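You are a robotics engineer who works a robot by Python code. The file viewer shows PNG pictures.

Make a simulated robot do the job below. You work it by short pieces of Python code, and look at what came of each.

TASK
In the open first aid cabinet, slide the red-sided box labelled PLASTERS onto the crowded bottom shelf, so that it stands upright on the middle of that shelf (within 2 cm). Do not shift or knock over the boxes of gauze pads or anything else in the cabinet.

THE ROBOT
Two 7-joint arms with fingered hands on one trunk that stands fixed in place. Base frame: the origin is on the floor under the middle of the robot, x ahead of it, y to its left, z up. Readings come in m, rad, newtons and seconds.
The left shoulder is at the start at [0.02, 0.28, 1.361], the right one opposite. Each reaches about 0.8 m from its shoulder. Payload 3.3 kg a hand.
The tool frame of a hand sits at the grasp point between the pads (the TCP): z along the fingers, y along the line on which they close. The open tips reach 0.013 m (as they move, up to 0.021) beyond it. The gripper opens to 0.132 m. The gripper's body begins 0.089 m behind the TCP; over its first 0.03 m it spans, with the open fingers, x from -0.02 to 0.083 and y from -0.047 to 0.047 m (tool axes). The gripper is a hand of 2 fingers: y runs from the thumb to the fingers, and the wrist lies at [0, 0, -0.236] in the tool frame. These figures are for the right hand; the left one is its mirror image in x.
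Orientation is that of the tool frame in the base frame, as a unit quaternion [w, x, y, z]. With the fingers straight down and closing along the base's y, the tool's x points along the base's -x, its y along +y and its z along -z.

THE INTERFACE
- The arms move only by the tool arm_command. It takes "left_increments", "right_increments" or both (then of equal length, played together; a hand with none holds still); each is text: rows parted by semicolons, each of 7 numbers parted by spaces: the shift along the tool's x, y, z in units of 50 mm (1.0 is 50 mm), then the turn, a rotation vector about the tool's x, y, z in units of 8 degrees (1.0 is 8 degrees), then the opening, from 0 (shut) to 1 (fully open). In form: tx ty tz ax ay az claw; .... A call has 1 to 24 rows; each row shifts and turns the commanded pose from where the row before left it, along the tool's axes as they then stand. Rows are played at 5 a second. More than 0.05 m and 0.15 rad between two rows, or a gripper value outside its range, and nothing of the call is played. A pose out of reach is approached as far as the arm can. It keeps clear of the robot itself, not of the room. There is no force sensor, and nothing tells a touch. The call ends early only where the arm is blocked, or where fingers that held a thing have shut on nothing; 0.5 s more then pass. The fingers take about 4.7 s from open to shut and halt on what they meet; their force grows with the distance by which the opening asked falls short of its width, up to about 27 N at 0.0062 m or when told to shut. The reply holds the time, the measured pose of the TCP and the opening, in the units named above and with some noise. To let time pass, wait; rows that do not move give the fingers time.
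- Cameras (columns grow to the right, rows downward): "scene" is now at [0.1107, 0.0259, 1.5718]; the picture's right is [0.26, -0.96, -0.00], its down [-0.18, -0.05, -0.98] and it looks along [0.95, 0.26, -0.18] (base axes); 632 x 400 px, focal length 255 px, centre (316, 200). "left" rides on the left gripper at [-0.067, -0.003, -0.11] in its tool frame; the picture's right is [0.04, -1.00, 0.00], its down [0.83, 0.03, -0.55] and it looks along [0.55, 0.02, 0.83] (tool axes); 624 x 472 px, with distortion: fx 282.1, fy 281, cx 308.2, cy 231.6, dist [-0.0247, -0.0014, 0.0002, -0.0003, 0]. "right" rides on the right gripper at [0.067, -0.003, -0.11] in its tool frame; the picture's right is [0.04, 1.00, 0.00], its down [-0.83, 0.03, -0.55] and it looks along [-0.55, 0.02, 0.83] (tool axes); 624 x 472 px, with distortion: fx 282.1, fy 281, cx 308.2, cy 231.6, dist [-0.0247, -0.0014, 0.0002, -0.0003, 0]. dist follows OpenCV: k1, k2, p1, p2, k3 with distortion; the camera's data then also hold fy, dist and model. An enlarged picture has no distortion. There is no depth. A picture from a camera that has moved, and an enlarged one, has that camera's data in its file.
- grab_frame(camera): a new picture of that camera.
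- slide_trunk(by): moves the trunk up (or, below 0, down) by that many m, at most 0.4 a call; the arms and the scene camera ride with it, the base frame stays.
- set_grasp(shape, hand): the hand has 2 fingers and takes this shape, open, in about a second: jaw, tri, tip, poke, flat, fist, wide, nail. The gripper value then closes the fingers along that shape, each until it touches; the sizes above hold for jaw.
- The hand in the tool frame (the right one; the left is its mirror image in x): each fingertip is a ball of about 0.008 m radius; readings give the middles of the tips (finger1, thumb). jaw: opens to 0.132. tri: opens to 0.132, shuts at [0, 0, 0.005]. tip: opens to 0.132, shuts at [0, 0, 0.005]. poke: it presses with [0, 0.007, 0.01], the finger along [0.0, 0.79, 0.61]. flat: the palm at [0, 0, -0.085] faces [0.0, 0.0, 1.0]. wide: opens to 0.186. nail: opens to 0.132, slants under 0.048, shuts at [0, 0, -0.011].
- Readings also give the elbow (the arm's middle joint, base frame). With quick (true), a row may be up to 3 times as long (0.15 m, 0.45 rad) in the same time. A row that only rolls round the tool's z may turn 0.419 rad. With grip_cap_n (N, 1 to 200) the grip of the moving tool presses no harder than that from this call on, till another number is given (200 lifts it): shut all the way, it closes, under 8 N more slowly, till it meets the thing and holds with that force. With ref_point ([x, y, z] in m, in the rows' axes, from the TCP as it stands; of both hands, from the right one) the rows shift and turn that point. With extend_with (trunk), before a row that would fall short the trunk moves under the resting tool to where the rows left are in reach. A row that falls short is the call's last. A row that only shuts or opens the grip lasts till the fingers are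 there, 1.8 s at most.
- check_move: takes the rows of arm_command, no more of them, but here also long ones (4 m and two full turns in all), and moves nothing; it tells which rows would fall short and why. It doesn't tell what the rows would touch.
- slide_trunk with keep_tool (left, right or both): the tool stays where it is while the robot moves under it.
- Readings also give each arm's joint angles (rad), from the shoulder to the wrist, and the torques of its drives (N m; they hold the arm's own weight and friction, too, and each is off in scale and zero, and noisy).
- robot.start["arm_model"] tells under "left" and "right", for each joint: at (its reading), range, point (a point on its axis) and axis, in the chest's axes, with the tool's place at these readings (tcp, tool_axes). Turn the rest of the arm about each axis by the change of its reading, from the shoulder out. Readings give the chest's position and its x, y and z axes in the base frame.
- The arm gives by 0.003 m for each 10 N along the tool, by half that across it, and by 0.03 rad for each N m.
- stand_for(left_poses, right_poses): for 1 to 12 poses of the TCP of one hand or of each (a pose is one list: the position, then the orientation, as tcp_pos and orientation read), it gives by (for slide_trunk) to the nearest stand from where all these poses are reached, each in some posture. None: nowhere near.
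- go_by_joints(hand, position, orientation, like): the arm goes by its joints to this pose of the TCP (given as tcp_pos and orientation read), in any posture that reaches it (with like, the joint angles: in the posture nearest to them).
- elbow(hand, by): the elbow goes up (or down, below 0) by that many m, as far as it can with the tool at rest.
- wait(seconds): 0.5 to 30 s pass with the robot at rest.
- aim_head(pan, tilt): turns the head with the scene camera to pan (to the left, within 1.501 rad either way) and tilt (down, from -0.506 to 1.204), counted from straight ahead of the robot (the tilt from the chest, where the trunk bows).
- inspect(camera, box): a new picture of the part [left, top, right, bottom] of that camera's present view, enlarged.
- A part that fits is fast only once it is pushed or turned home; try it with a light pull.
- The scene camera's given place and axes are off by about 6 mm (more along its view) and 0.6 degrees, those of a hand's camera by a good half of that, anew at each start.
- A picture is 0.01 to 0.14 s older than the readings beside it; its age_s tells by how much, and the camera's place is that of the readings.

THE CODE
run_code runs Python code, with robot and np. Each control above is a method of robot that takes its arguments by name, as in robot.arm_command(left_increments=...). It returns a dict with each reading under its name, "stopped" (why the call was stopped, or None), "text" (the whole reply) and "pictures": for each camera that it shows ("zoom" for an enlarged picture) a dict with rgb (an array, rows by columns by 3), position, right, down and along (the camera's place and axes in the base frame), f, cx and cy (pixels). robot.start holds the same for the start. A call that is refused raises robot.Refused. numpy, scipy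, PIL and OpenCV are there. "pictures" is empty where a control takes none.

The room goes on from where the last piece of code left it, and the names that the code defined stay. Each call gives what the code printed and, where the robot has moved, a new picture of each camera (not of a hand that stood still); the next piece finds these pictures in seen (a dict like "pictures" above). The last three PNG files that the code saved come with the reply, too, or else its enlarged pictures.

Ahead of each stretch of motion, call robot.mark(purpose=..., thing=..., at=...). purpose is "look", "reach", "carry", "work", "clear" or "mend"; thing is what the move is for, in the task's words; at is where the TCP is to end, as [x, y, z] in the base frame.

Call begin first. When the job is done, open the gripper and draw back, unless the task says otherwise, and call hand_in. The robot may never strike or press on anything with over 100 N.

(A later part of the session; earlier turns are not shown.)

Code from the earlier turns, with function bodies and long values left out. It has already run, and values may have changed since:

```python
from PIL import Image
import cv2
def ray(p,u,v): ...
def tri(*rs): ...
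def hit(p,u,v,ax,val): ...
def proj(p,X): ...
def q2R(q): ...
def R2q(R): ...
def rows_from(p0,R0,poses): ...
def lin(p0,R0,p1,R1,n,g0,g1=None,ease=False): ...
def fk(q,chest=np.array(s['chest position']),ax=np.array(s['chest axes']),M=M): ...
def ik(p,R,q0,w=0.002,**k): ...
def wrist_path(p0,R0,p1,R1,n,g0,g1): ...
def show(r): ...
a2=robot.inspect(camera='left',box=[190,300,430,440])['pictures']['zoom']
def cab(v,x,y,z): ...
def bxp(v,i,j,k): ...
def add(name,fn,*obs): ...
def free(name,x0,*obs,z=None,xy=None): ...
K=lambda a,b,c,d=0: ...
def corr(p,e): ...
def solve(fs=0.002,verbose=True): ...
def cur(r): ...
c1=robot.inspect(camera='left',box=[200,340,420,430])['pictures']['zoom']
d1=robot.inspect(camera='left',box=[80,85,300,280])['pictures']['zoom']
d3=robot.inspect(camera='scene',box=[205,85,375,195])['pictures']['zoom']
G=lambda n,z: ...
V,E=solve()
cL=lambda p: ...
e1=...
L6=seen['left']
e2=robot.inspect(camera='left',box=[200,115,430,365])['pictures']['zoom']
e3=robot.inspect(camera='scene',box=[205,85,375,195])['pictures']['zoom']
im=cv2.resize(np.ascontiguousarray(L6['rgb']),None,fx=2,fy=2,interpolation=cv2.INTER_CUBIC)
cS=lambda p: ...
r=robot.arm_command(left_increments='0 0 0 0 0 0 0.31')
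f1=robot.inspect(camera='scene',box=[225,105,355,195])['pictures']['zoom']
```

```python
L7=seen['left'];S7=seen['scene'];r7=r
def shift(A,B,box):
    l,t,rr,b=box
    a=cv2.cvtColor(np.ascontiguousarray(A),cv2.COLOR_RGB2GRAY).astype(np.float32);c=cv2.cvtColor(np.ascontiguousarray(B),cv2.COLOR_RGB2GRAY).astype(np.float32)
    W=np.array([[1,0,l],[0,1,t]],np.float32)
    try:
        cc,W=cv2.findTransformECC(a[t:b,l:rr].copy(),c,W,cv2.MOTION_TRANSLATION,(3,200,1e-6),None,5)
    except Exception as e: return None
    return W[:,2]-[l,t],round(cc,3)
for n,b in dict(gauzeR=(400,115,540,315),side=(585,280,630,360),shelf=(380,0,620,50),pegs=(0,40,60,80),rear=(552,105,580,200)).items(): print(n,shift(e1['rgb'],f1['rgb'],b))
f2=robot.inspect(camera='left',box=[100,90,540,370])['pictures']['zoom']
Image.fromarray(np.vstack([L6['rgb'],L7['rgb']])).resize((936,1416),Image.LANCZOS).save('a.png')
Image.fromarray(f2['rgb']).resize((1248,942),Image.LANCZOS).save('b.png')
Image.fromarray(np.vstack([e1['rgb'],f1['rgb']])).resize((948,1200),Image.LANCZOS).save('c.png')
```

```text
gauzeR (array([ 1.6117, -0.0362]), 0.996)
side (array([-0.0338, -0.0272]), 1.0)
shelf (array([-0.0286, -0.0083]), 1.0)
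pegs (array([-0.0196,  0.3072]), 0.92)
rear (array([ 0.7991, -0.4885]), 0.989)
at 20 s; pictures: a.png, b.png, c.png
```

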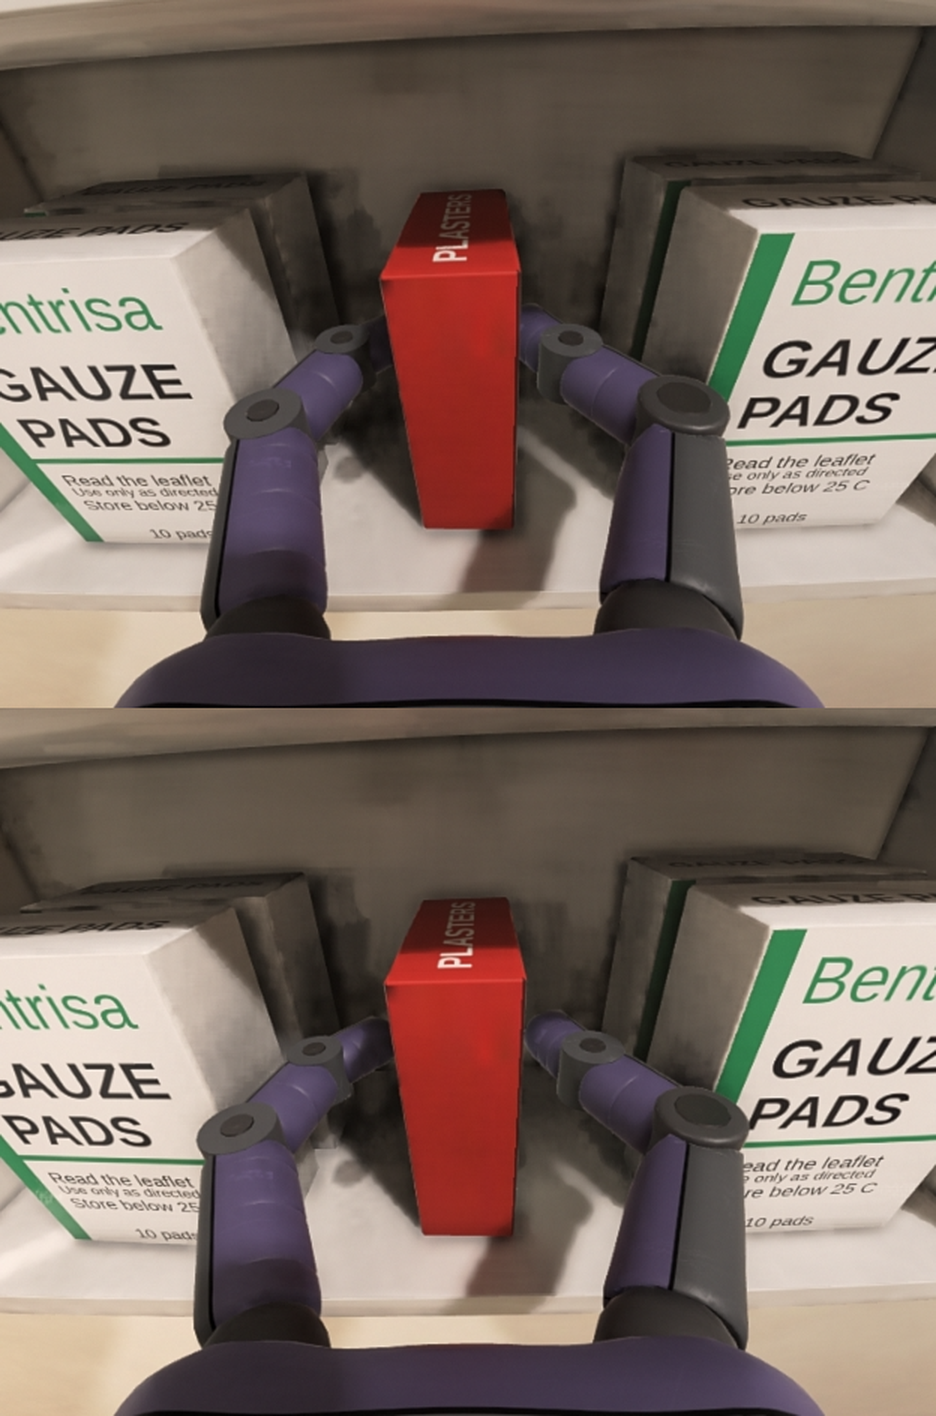

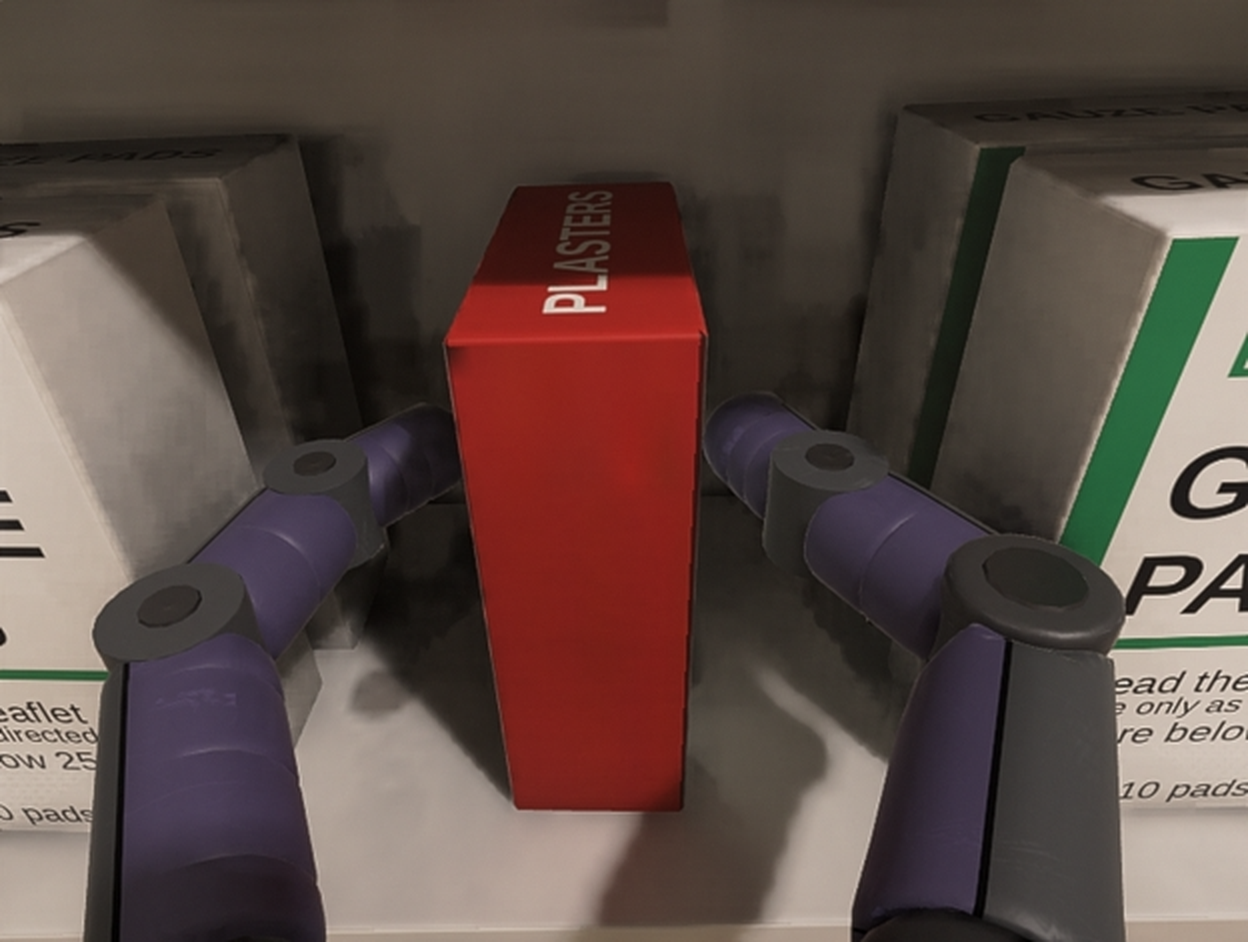

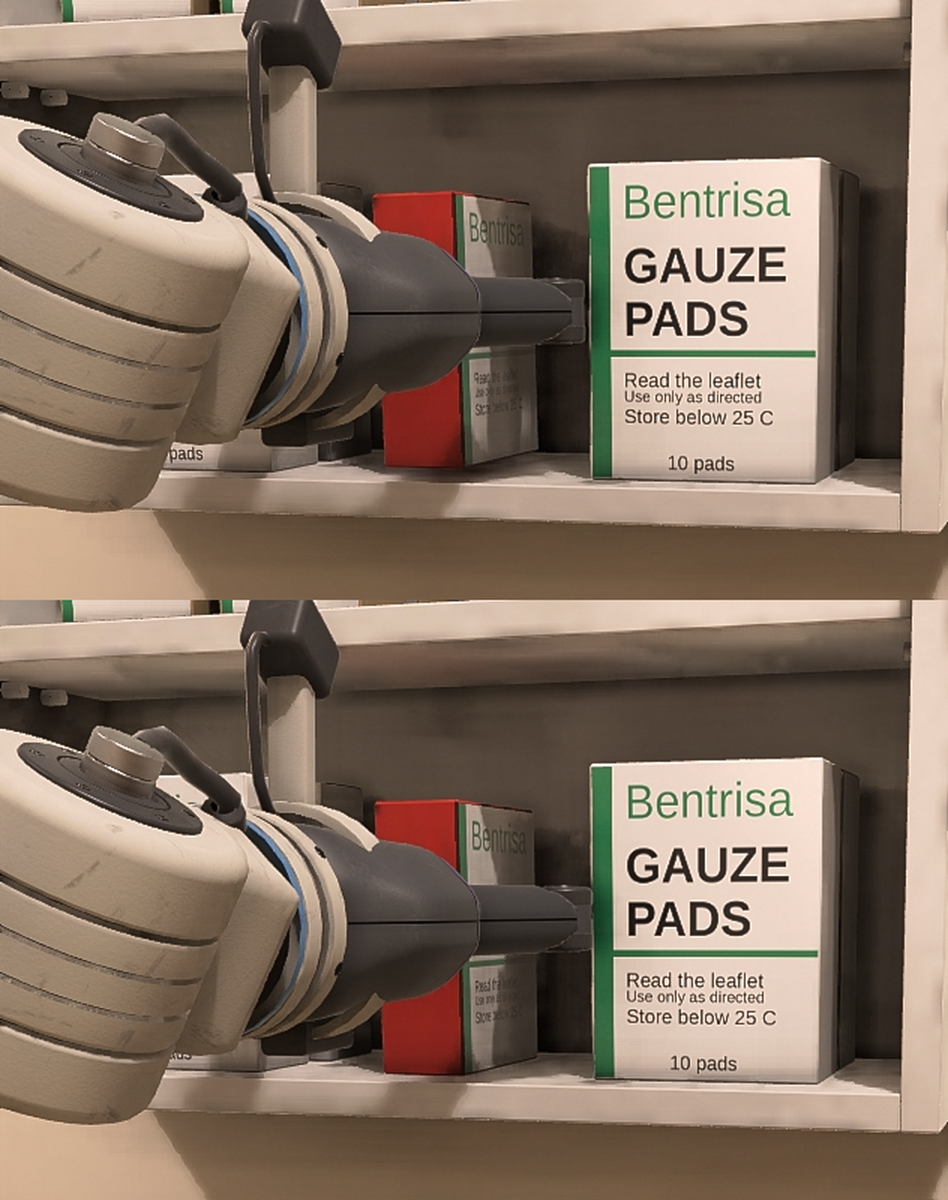

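```python
p,R=cur(r)
xs=[0.699,0.691,0.680,0.666,0.650,0.633,0.616,0.602,0.593,0.588]
gs=[.31,.31,.31,.31,.31,.35,.39,.43,.47,.51]
rows=rows_from(p,R,[(np.array([x,p[1],p[2]+0.011*max(0,(0.666-x)/0.078)]),R,g) for x,g in zip(xs,gs)])
robot.mark(purpose='clear',thing='red-sided box labelled PLASTERS',at=[0.588,0.244,1.275])
r=robot.arm_command(left_increments=rows);show(r)
g1=robot.inspect(camera='left',box=[70,85,290,280])['pictures']['zoom']
g2=robot.inspect(camera='left',box=[210,85,430,280])['pictures']['zoom']
g3=robot.inspect(camera='scene',box=[205,85,375,195])['pictures']['zoom']
```

```text
stopped None
clock 22.0
left_tcp_pos [0.5895, 0.2471, 1.2733]
left_orientation [0.707, -0.002, 0.707, -0.001]
left_grip_width 0.0662
left_fingertips [[-0.0003, 0.042, 0.0057], [0.0001, -0.042, 0.0039]]
left_joint angles [2.37, 0.663, -1.473, 1.763, -1.192, -0.723, -2.215]
left_joint torques [10.34, -2.0, 4.4, -2.31, 0.76, -0.48, 0.05]
left_elbow [0.2201, 0.4384, 1.2243]
chest position [0.0197, 0.0003, 1.058]
right_tcp_pos [0.3577, -0.2813, 1.059]
at 22 s; pictures: scene, left, 057_zoom.png, 058_zoom.png, 059_zoom.png
```

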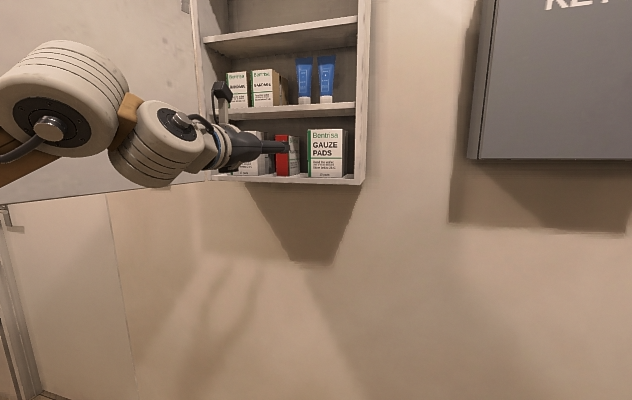

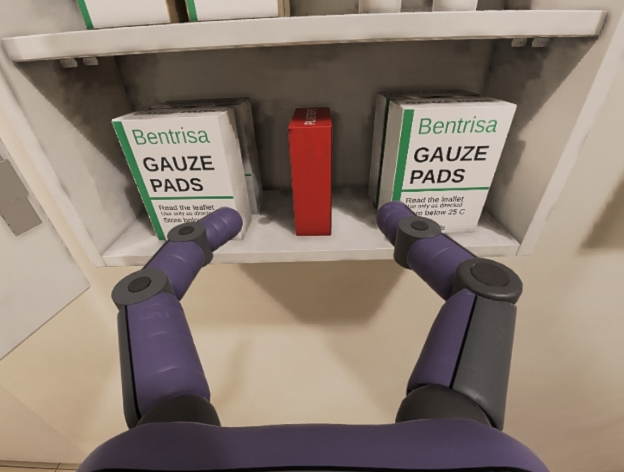

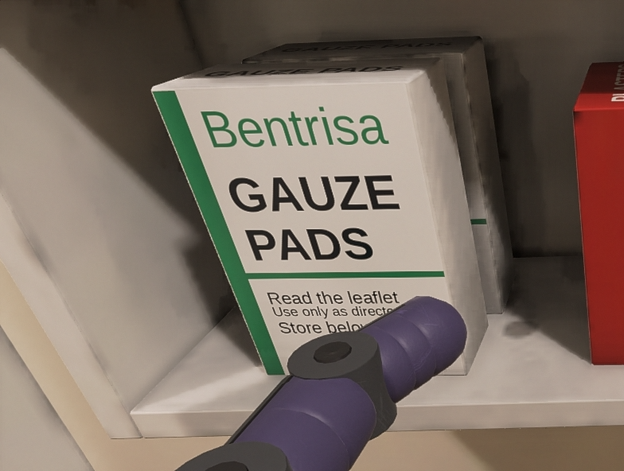

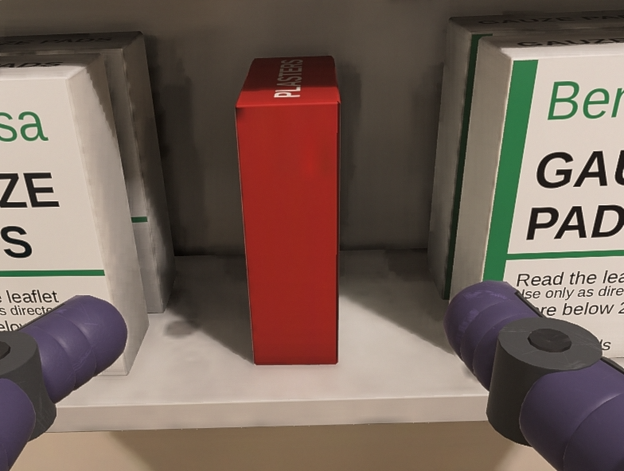

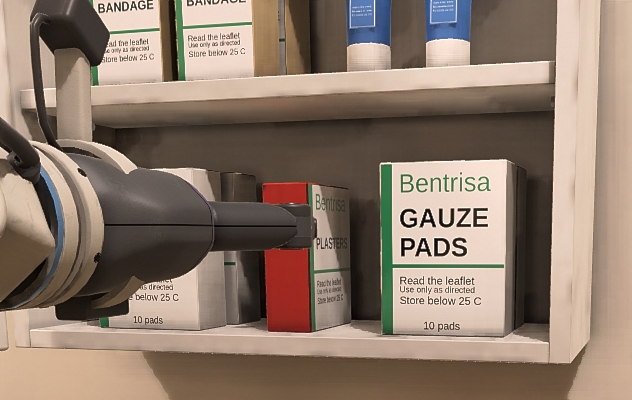

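```python
L8=seen['left'];S8=seen['scene'];z0=V['z0']
g4=robot.inspect(camera='left',box=[340,80,560,275])['pictures']['zoom']
H=lambda p,u,v,z=z0:hit(cL(p),u,v,2,z)
a,b=H(g2,254,365),H(g2,338,364);print('box foot',a,b)
print('shelf front',H(g2,296,400),'back',H(g2,210,254),H(g2,380,250),'FL',H(g1,128,412),'FR',H(L8,520,245))
print('before: gLL',H(d1,264,385)-H(d1,119,420),' after',H(g1,267,375)-H(g1,128,412))
print('gLR after',H(g1,467,375),'spot',H(g1,520,328),'diff',H(g1,467,375)-H(g1,520,328),'before',H(c1,236,307)-H(c1,260,242),H(a2,226,350)-H(a2,250,290))
for n,bx in dict(gauzeR=(385,165,500,330),gauzeL=(136,314,165,328),side=(535,300,600,370),sideL=(15,320,60,352),band=(185,5,260,85),tubes=(340,5,480,75)).items(): print(n,shift(d3['rgb'],g3['rgb'],bx))
print('tri gLL',tri(ray(cL(g1),267,375),ray(cS(g3),100,327)),tri(ray(cL(d1),264,385),ray(cS(d3),104,328)))
print('tri gLR',tri(ray(cL(g1),467,375),ray(cS(g3),201,330)),V['gLRx'],V['gLRy'])
```

```text
box foot [0.673  0.259  1.2098] [0.6718 0.2293 1.2098]
shelf front [0.6517 0.2446 1.2098] back [0.768  0.2826 1.2098] [0.7653 0.2026 1.2098] FL [0.6544 0.4163 1.2098] FR [0.6493 0.0841 1.2098]
before: gLL [ 0.0175 -0.0431  0.    ]  after [ 0.0195 -0.039   0.    ]
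gLR after [0.6694 0.3034 1.2098] spot [0.7008 0.2882 1.2098] diff [-0.0315  0.0152  0.    ] before [-0.0323  0.0108  0.    ] [-0.0312  0.0111  0.    ]
gauzeR (array([ 1.3963, -0.0948]), 0.995)
gauzeL (array([-5.0233, -0.6241]), 0.937)
side (array([ 0.1071, -0.0903]), 0.999)
sideL (array([-0.0296, -0.0407]), 0.991)
band (array([ 0.198 , -0.1219]), 0.994)
tubes (array([ 0.1343, -0.1   ]), 0.999)
tri gLL (array([0.6744, 0.3781, 1.2093]), [0.0004, 0.0004]) (array([0.6718, 0.3733, 1.2091]), [0.0005, 0.0005])
tri gLR (array([0.6703, 0.3035, 1.2093]), [0.0001, 0.0001]) 0.6692550585494376 0.29892563851236464
at 22 s; pictures: 061_zoom.png
```

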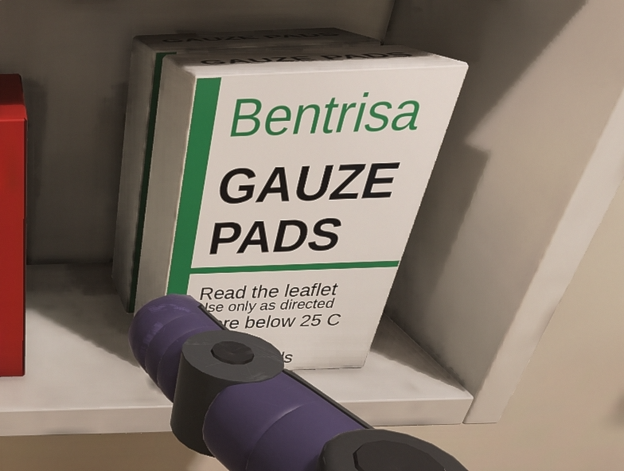

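```python
p,R=cur(r)
end=p+[-0.05,-0.01,0.02]
rows=rows_from(p,R,lin(p,R,end,R,11,0.51,1.0,ease=True))
c=robot.check_move(left_increments=rows);print(c['text'])
if 'fall short' not in c['text']:
    robot.mark(purpose='clear',thing='red-sided box labelled PLASTERS',at=end.tolist())
    r=robot.arm_command(left_increments=rows);show(r)
    h1=robot.inspect(camera='scene',box=[190,50,390,200])['pictures']['zoom']
```

```text
every row is in reach
left fingertips at the last pose, as now bent (base frame): [[0.543, 0.277, 1.294], [0.542, 0.194, 1.294]]
stopped None
clock 24.5
left_tcp_pos [0.5388, 0.2354, 1.2936]
left_orientation [0.707, -0.002, 0.707, -0.002]
left_grip_width 0.1301
left_fingertips [[-0.0006, 0.0742, 0.0048], [-0.0004, -0.0752, 0.0039]]
left_joint angles [2.62, 0.634, -1.621, 1.89, -1.309, -0.588, -1.946]
left_joint torques [8.12, -2.35, 3.53, -3.02, 0.61, -0.6, -0.01]
left_elbow [0.1814, 0.4314, 1.2662]
chest position [0.0203, 0.0005, 1.0594]
right_tcp_pos [0.3575, -0.2815, 1.0591]
at 25 s; pictures: scene, left, 064_zoom.png
```

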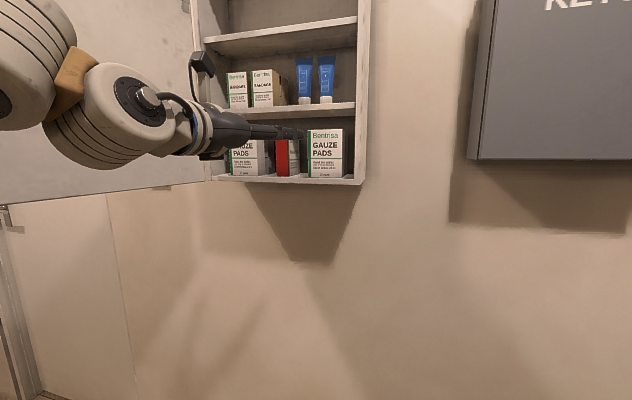

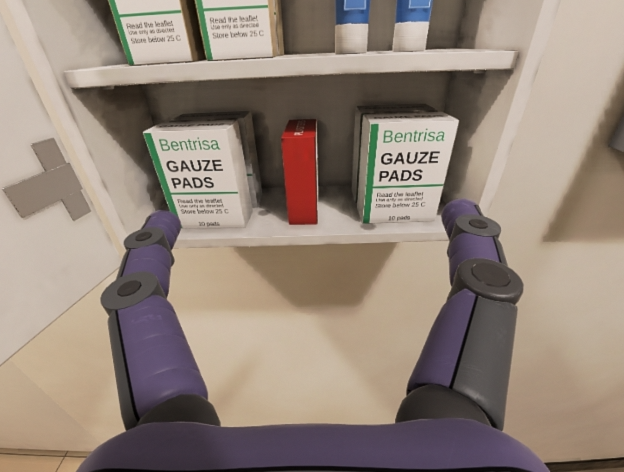

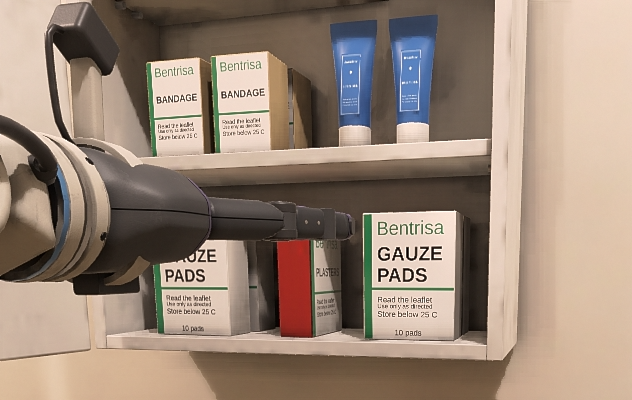

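Request:
hand_in()

```text
Handed in.
```

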